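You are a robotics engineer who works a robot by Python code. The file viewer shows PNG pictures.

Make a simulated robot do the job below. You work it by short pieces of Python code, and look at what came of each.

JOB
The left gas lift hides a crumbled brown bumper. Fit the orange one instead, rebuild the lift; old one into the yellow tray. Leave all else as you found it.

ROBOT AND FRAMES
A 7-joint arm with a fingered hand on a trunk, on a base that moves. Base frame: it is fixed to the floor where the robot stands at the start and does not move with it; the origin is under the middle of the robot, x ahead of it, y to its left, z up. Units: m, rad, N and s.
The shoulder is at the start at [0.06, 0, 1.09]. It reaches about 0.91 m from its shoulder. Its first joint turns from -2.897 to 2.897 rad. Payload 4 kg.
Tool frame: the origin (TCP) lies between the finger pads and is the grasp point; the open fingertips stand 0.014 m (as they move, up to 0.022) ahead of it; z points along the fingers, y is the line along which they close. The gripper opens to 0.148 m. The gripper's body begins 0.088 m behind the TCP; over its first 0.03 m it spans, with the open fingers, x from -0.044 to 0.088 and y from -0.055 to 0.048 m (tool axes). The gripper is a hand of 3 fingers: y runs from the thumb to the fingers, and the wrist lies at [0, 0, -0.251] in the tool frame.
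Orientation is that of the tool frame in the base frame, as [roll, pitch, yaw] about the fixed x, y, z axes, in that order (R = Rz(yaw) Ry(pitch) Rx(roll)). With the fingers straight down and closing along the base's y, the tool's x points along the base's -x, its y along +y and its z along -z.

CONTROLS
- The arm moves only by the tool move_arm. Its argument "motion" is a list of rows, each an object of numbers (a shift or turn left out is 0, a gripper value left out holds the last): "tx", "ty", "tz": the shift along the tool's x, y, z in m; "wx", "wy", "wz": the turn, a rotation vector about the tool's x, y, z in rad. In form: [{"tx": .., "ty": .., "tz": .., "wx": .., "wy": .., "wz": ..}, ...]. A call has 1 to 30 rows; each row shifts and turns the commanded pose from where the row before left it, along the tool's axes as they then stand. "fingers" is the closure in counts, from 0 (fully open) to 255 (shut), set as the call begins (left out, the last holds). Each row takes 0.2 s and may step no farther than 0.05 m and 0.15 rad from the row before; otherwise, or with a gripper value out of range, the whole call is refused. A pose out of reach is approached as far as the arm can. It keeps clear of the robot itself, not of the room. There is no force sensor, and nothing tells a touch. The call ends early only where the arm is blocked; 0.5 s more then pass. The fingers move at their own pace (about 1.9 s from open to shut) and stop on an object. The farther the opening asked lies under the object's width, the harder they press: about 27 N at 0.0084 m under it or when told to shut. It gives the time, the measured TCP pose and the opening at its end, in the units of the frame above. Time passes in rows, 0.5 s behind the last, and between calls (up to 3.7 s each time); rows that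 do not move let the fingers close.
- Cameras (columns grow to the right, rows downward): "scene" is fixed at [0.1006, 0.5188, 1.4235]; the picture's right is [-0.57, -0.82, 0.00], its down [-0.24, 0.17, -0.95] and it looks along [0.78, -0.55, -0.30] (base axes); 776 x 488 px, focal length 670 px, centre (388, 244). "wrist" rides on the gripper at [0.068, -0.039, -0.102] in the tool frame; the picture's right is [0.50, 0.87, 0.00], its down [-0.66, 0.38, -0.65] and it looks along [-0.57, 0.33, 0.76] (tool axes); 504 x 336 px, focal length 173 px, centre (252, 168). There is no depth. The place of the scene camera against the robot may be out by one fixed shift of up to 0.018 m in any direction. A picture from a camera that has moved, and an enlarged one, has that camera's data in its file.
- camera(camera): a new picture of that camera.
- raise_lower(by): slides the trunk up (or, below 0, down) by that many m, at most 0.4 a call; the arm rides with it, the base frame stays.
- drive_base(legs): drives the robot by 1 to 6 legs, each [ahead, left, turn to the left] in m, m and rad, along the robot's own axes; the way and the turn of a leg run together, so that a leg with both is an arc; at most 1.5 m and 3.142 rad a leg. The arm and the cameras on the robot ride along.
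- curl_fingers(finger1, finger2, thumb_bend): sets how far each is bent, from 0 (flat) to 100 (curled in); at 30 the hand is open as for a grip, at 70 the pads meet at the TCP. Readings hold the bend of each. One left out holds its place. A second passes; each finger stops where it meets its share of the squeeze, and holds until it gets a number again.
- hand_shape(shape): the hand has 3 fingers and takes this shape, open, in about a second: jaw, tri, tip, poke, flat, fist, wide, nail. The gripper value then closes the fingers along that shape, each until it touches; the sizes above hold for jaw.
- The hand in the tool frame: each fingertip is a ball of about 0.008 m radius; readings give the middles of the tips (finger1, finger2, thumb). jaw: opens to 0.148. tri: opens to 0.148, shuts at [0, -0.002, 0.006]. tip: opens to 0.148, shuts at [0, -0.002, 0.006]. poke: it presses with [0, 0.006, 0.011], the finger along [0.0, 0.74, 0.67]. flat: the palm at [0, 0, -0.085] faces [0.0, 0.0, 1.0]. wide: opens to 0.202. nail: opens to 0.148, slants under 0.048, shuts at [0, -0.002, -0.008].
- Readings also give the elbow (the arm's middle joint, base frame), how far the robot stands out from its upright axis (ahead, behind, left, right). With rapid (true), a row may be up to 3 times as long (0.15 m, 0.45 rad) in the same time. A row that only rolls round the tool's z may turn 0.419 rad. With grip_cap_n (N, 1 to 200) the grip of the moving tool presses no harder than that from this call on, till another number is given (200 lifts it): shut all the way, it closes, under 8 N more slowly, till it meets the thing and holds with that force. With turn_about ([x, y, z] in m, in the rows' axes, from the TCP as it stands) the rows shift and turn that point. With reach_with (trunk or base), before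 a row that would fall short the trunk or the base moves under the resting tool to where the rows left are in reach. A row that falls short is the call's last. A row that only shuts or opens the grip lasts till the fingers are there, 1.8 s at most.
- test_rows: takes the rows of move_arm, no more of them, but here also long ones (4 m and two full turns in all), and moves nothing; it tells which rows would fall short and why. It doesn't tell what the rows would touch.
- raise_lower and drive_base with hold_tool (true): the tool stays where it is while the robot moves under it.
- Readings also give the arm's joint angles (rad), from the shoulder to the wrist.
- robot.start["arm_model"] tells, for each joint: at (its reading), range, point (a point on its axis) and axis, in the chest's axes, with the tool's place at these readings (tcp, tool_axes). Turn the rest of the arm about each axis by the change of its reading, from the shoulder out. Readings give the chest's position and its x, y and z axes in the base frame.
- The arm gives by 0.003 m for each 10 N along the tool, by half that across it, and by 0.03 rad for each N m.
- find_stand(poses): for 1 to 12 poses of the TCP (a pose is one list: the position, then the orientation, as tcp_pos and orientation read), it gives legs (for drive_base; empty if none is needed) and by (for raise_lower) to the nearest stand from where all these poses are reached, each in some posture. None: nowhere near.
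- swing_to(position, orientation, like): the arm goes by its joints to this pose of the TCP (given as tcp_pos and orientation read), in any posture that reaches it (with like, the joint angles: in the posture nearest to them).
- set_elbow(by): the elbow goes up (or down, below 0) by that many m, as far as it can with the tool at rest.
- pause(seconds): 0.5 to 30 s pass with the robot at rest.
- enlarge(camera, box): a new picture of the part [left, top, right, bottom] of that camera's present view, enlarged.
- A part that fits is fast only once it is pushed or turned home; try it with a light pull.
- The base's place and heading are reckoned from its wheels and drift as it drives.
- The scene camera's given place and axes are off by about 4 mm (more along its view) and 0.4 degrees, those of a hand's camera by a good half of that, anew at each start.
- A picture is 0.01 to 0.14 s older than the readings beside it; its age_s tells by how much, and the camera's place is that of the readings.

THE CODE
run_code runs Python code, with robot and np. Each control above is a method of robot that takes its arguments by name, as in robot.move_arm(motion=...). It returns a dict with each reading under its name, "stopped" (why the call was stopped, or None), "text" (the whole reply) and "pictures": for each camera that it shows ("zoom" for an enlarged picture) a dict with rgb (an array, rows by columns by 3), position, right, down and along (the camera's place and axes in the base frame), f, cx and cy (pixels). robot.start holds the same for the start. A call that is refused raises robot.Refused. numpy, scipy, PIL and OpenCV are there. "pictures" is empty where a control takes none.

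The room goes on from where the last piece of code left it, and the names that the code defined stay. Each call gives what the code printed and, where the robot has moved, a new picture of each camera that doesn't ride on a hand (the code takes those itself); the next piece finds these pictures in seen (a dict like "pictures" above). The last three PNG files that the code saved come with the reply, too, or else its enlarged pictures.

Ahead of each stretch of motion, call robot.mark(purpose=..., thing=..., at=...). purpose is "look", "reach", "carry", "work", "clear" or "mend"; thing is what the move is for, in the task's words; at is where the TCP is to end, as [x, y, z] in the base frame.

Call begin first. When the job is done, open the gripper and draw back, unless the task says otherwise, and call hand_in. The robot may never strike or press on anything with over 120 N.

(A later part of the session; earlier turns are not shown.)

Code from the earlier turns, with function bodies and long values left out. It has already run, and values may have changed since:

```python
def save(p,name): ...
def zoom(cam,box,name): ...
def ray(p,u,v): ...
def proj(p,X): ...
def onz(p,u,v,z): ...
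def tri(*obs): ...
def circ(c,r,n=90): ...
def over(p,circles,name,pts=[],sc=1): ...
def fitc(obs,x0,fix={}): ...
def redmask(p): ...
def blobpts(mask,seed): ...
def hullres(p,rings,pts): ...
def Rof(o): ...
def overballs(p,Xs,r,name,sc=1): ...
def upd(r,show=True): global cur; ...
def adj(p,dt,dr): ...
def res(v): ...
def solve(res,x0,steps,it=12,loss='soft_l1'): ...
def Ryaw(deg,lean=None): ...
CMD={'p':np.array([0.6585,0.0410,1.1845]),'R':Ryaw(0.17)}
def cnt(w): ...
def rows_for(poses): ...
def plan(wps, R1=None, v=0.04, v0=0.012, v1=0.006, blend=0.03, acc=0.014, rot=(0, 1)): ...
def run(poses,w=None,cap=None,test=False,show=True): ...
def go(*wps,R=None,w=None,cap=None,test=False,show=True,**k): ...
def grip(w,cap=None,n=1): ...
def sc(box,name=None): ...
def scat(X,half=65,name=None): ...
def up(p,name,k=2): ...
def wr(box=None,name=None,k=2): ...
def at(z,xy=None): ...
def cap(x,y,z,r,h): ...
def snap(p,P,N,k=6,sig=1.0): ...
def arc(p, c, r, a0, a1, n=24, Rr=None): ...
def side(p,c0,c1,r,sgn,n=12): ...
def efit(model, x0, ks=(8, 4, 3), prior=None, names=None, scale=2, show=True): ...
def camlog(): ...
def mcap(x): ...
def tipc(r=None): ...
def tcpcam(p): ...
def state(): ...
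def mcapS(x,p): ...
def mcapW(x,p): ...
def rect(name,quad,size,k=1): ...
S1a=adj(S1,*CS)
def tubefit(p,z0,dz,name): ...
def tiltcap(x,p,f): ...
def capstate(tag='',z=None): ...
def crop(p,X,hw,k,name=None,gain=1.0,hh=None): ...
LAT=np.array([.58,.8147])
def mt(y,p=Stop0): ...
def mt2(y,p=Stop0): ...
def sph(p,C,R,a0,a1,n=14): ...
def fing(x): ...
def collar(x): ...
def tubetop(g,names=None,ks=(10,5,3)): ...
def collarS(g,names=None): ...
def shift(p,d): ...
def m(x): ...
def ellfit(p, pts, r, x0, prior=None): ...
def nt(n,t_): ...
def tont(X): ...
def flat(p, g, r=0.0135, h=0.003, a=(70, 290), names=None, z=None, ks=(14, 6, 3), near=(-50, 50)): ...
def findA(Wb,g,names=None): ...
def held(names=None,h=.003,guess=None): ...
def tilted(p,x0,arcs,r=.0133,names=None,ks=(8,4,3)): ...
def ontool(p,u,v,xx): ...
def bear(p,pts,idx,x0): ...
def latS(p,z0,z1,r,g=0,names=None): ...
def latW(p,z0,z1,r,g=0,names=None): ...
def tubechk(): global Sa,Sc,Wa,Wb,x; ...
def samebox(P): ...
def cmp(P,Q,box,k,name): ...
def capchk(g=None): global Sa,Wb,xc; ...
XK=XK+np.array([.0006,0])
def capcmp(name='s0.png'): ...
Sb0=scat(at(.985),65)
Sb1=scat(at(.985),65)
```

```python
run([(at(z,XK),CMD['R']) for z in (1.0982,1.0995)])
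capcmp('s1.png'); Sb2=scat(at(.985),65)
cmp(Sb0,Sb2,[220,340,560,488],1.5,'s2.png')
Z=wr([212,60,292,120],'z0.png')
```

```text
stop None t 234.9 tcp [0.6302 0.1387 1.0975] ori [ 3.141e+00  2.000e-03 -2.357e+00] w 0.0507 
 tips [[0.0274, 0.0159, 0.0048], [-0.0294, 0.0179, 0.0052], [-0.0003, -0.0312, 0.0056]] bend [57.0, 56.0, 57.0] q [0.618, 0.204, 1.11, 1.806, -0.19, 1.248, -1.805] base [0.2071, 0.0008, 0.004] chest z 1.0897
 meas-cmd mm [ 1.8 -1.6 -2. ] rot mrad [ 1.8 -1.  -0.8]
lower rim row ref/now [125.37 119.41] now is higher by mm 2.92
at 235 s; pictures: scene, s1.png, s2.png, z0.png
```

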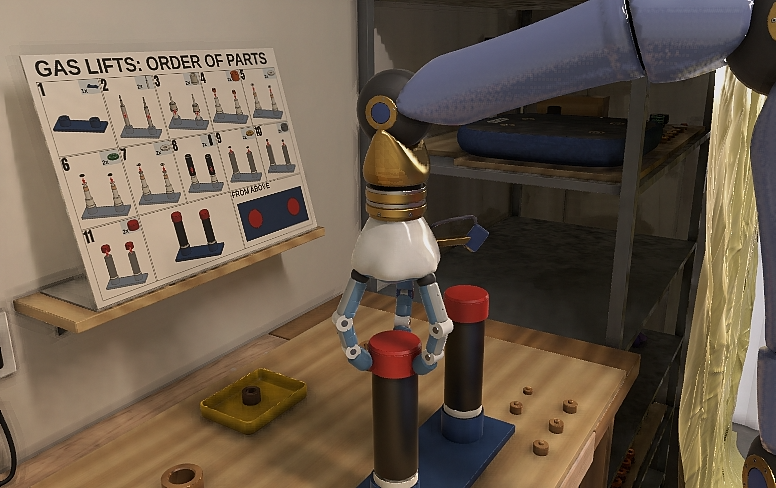

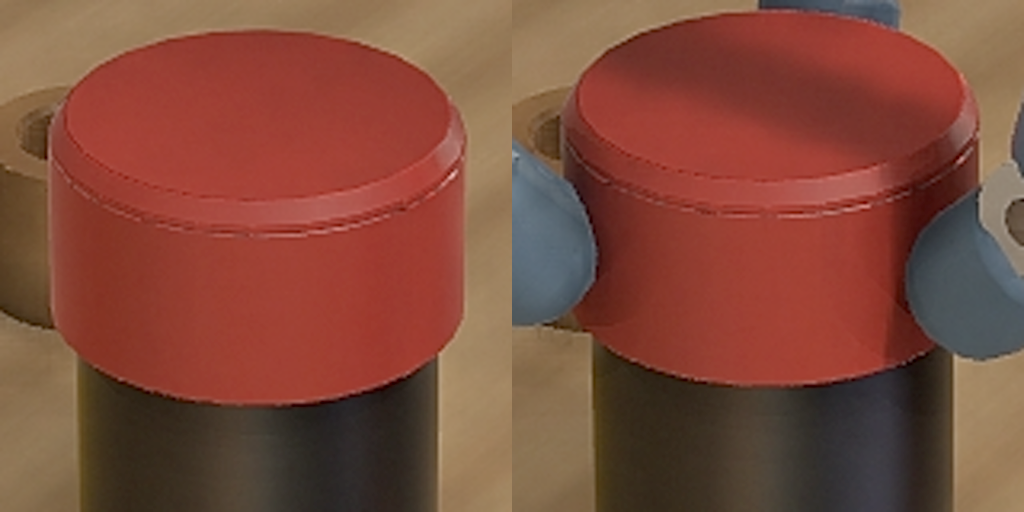

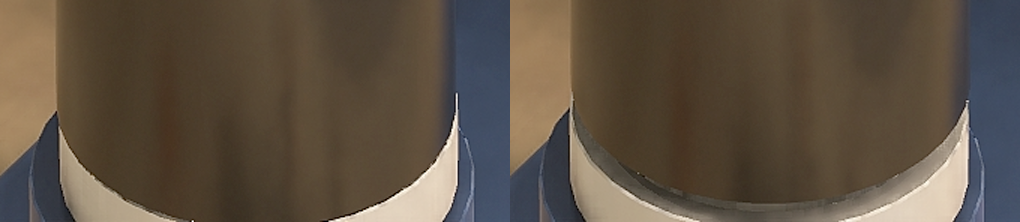

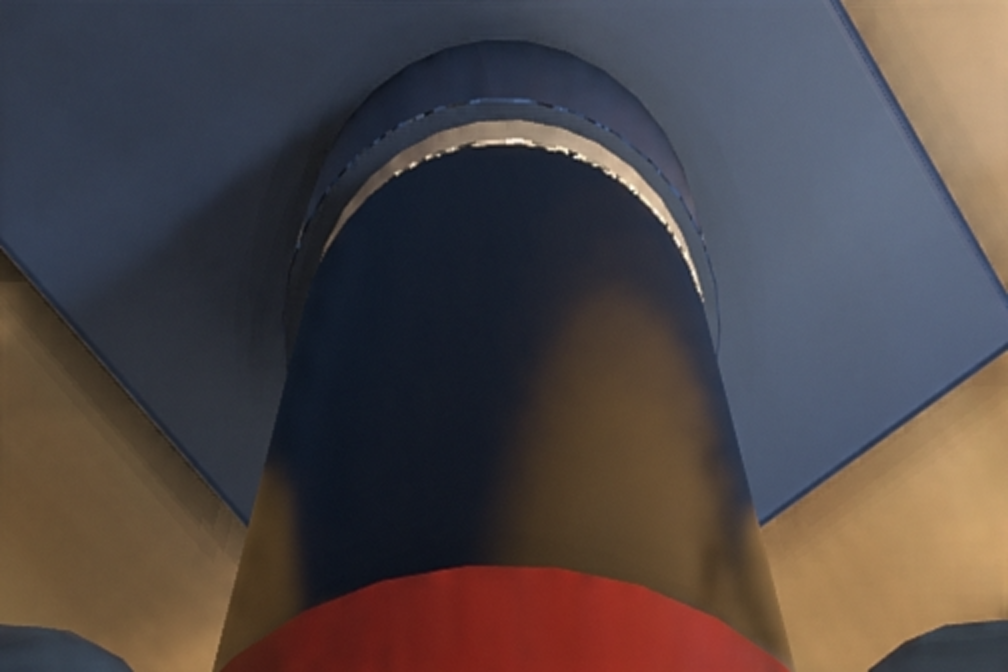

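```python
XK2=XK+.0004*LAT
robot.mark(purpose='work',thing='red cap (press home)',at=[*XK2,1.092])
run([(at(z,XK2),CMD['R']) for z in (1.097,1.094,1.0915,1.0898)])
capcmp('s0.png')
END=np.array([.56,.13,1.22])
robot.mark(purpose='clear',thing='left gas lift',at=END.tolist())
run([(at(z,XK2),CMD['R']) for z in (1.0915,1.0925,1.093)]+plan([at(1.165,XK2),END],blend=.035,v=.028,v0=.005,v1=.005,acc=.008),w=.148,cap=25)
capcmp('s1.png')
Q=sc(samebox(S1a)); cmp(S1a,Q,[0,0,776,488],.8,'s2.png')
```

```text
stop None t 235.9 tcp [0.6298 0.1387 1.0931] ori [ 3.14   0.004 -2.361] w 0.051 
 tips [[0.0268, 0.0176, 0.005], [-0.0294, 0.0179, 0.0052], [-0.0003, -0.0312, 0.0056]] bend [57.0, 56.0, 57.0] q [0.611, 0.209, 1.107, 1.819, -0.195, 1.23, -1.798] base [0.2071, 0.0008, 0.004] chest z 1.0899
 meas-cmd mm [ 1.2 -1.9  3.3] rot mrad [ 4.  -1.7 -4.8]
lower rim row ref/now [125.37 126.91] now is higher by mm -0.75
stop None t 238.8 tcp [0.5612 0.1299 1.219 ] ori [ 3.139e+00  1.000e-03 -2.356e+00] w 0.1477 
 tips [[0.0711, 0.0409, 0.0064], [-0.0707, 0.0413, 0.0072], [-0.0004, -0.0822, 0.0059]] bend [30.0, 30.0, 30.0] q [0.775, -0.241, 0.962, 1.676, 0.201, 1.606, -2.171] base [0.2071, 0.0009, 0.004] chest z 1.0901
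 meas-cmd mm [ 1.2 -0.1 -1. ] rot mrad [2.5 1.1 0.2]
lower rim row ref/now [125.37 126.16] now is higher by mm -0.38
at 239 s; pictures: scene, s0.png, s1.png, s2.png
```

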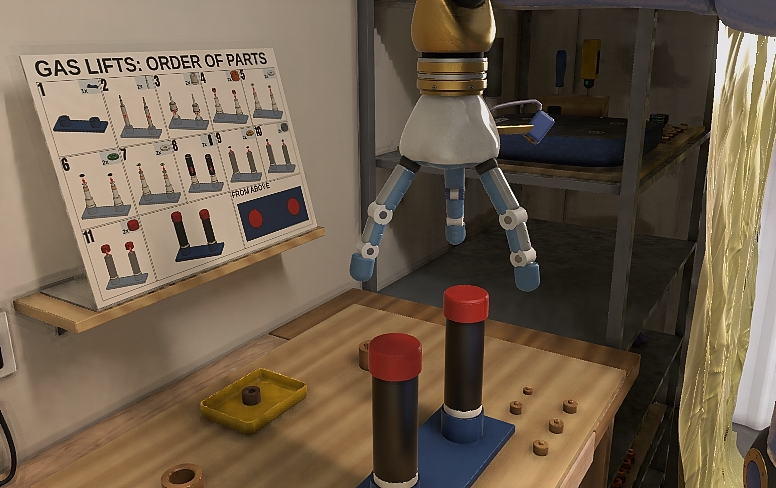

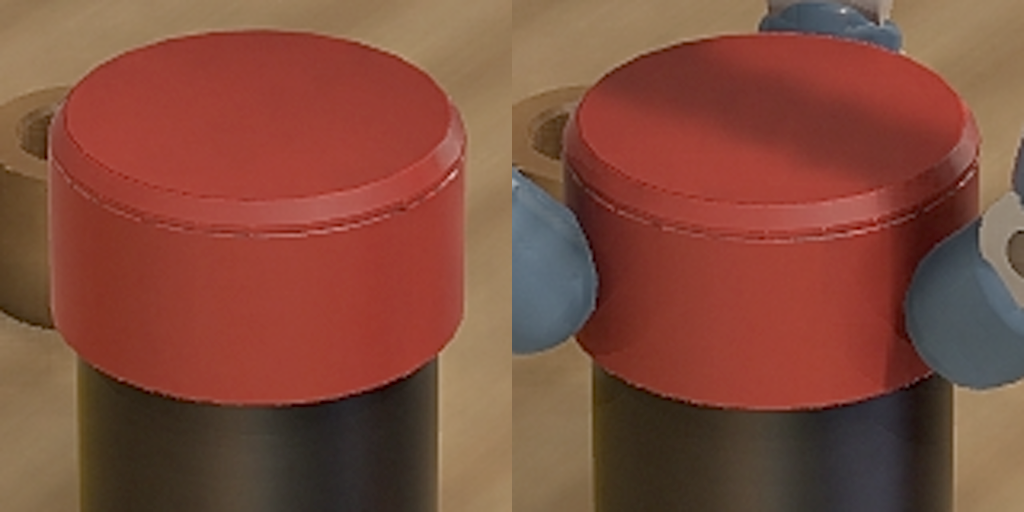

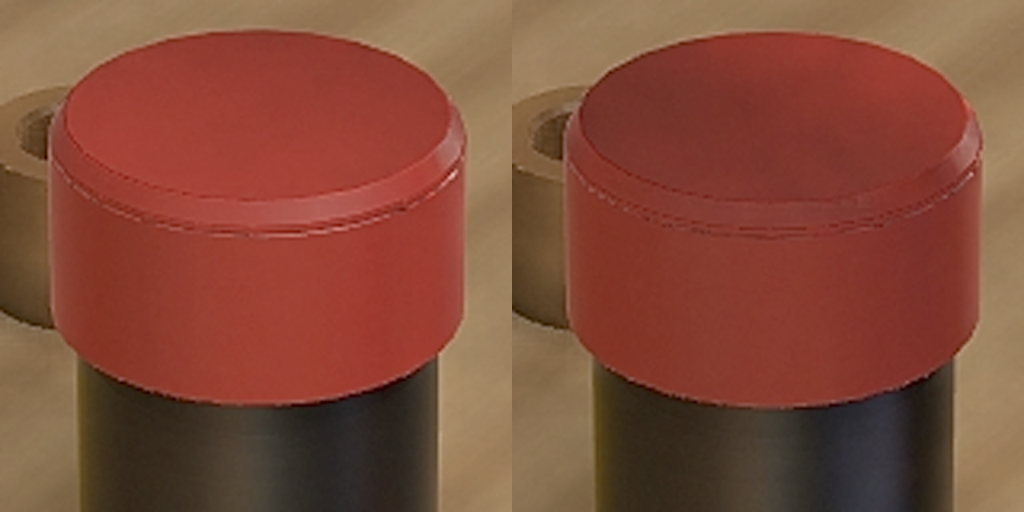

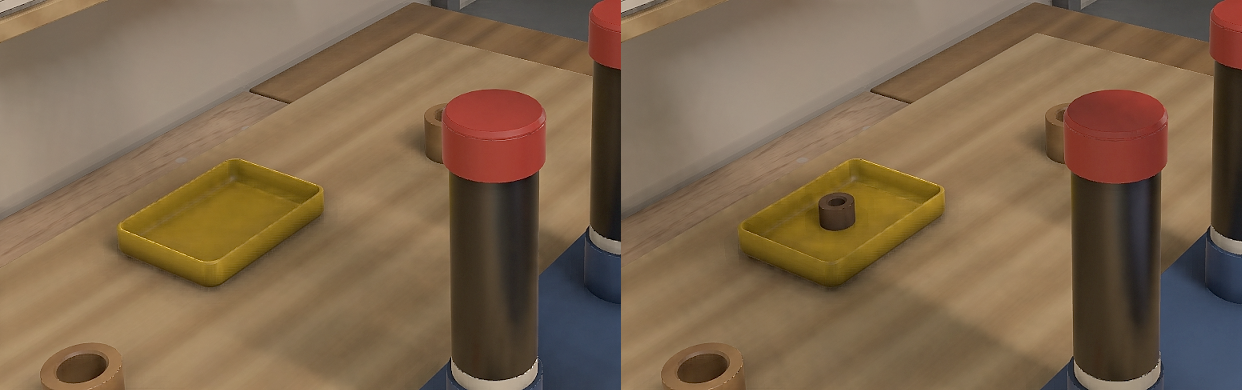

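```python
W=wr(name='w0.png')
Sb3=scat(at(.985),130,'s0.png')
P=sc([20,45,330,312],'s1.png')
```

```text
at 239 s; pictures: w0.png, s0.png, s1.png
```

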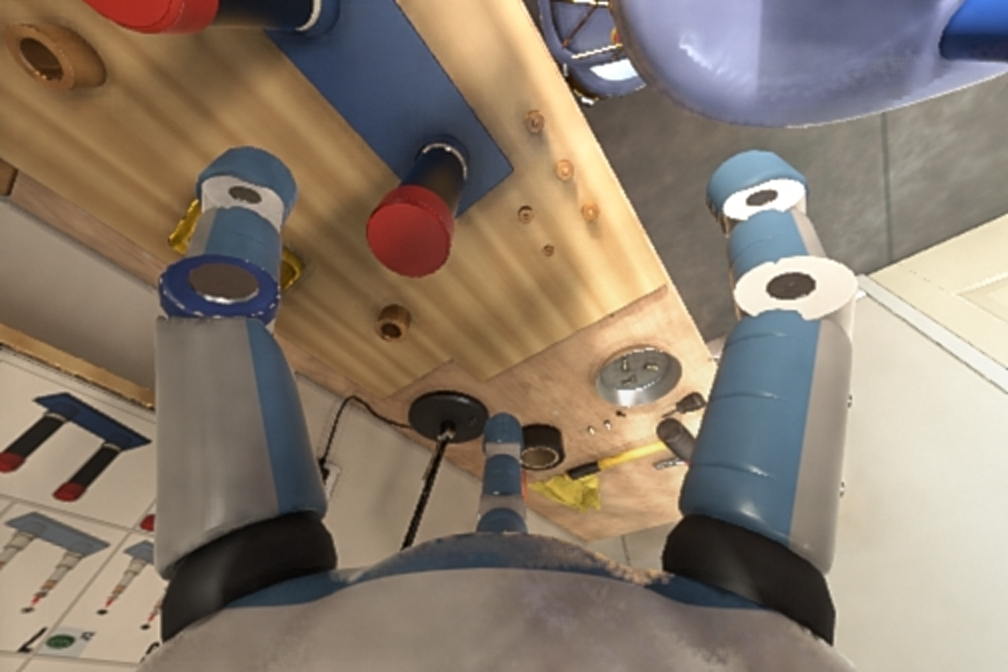

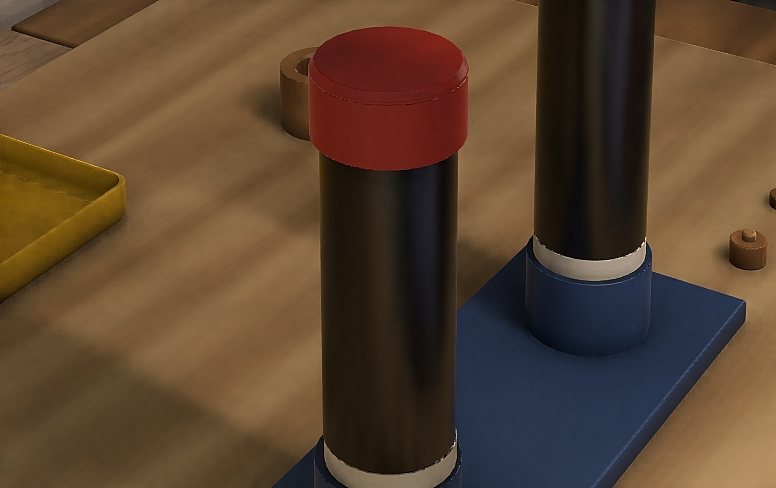

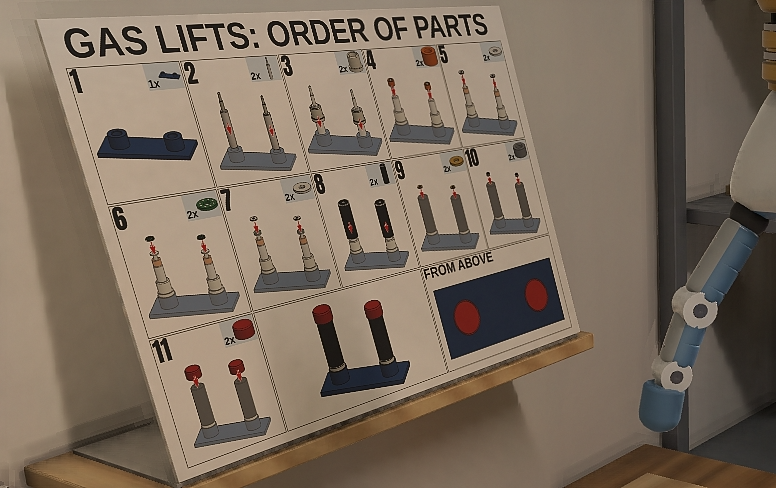

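Request:
hand_in()

```text
Handed in.
```

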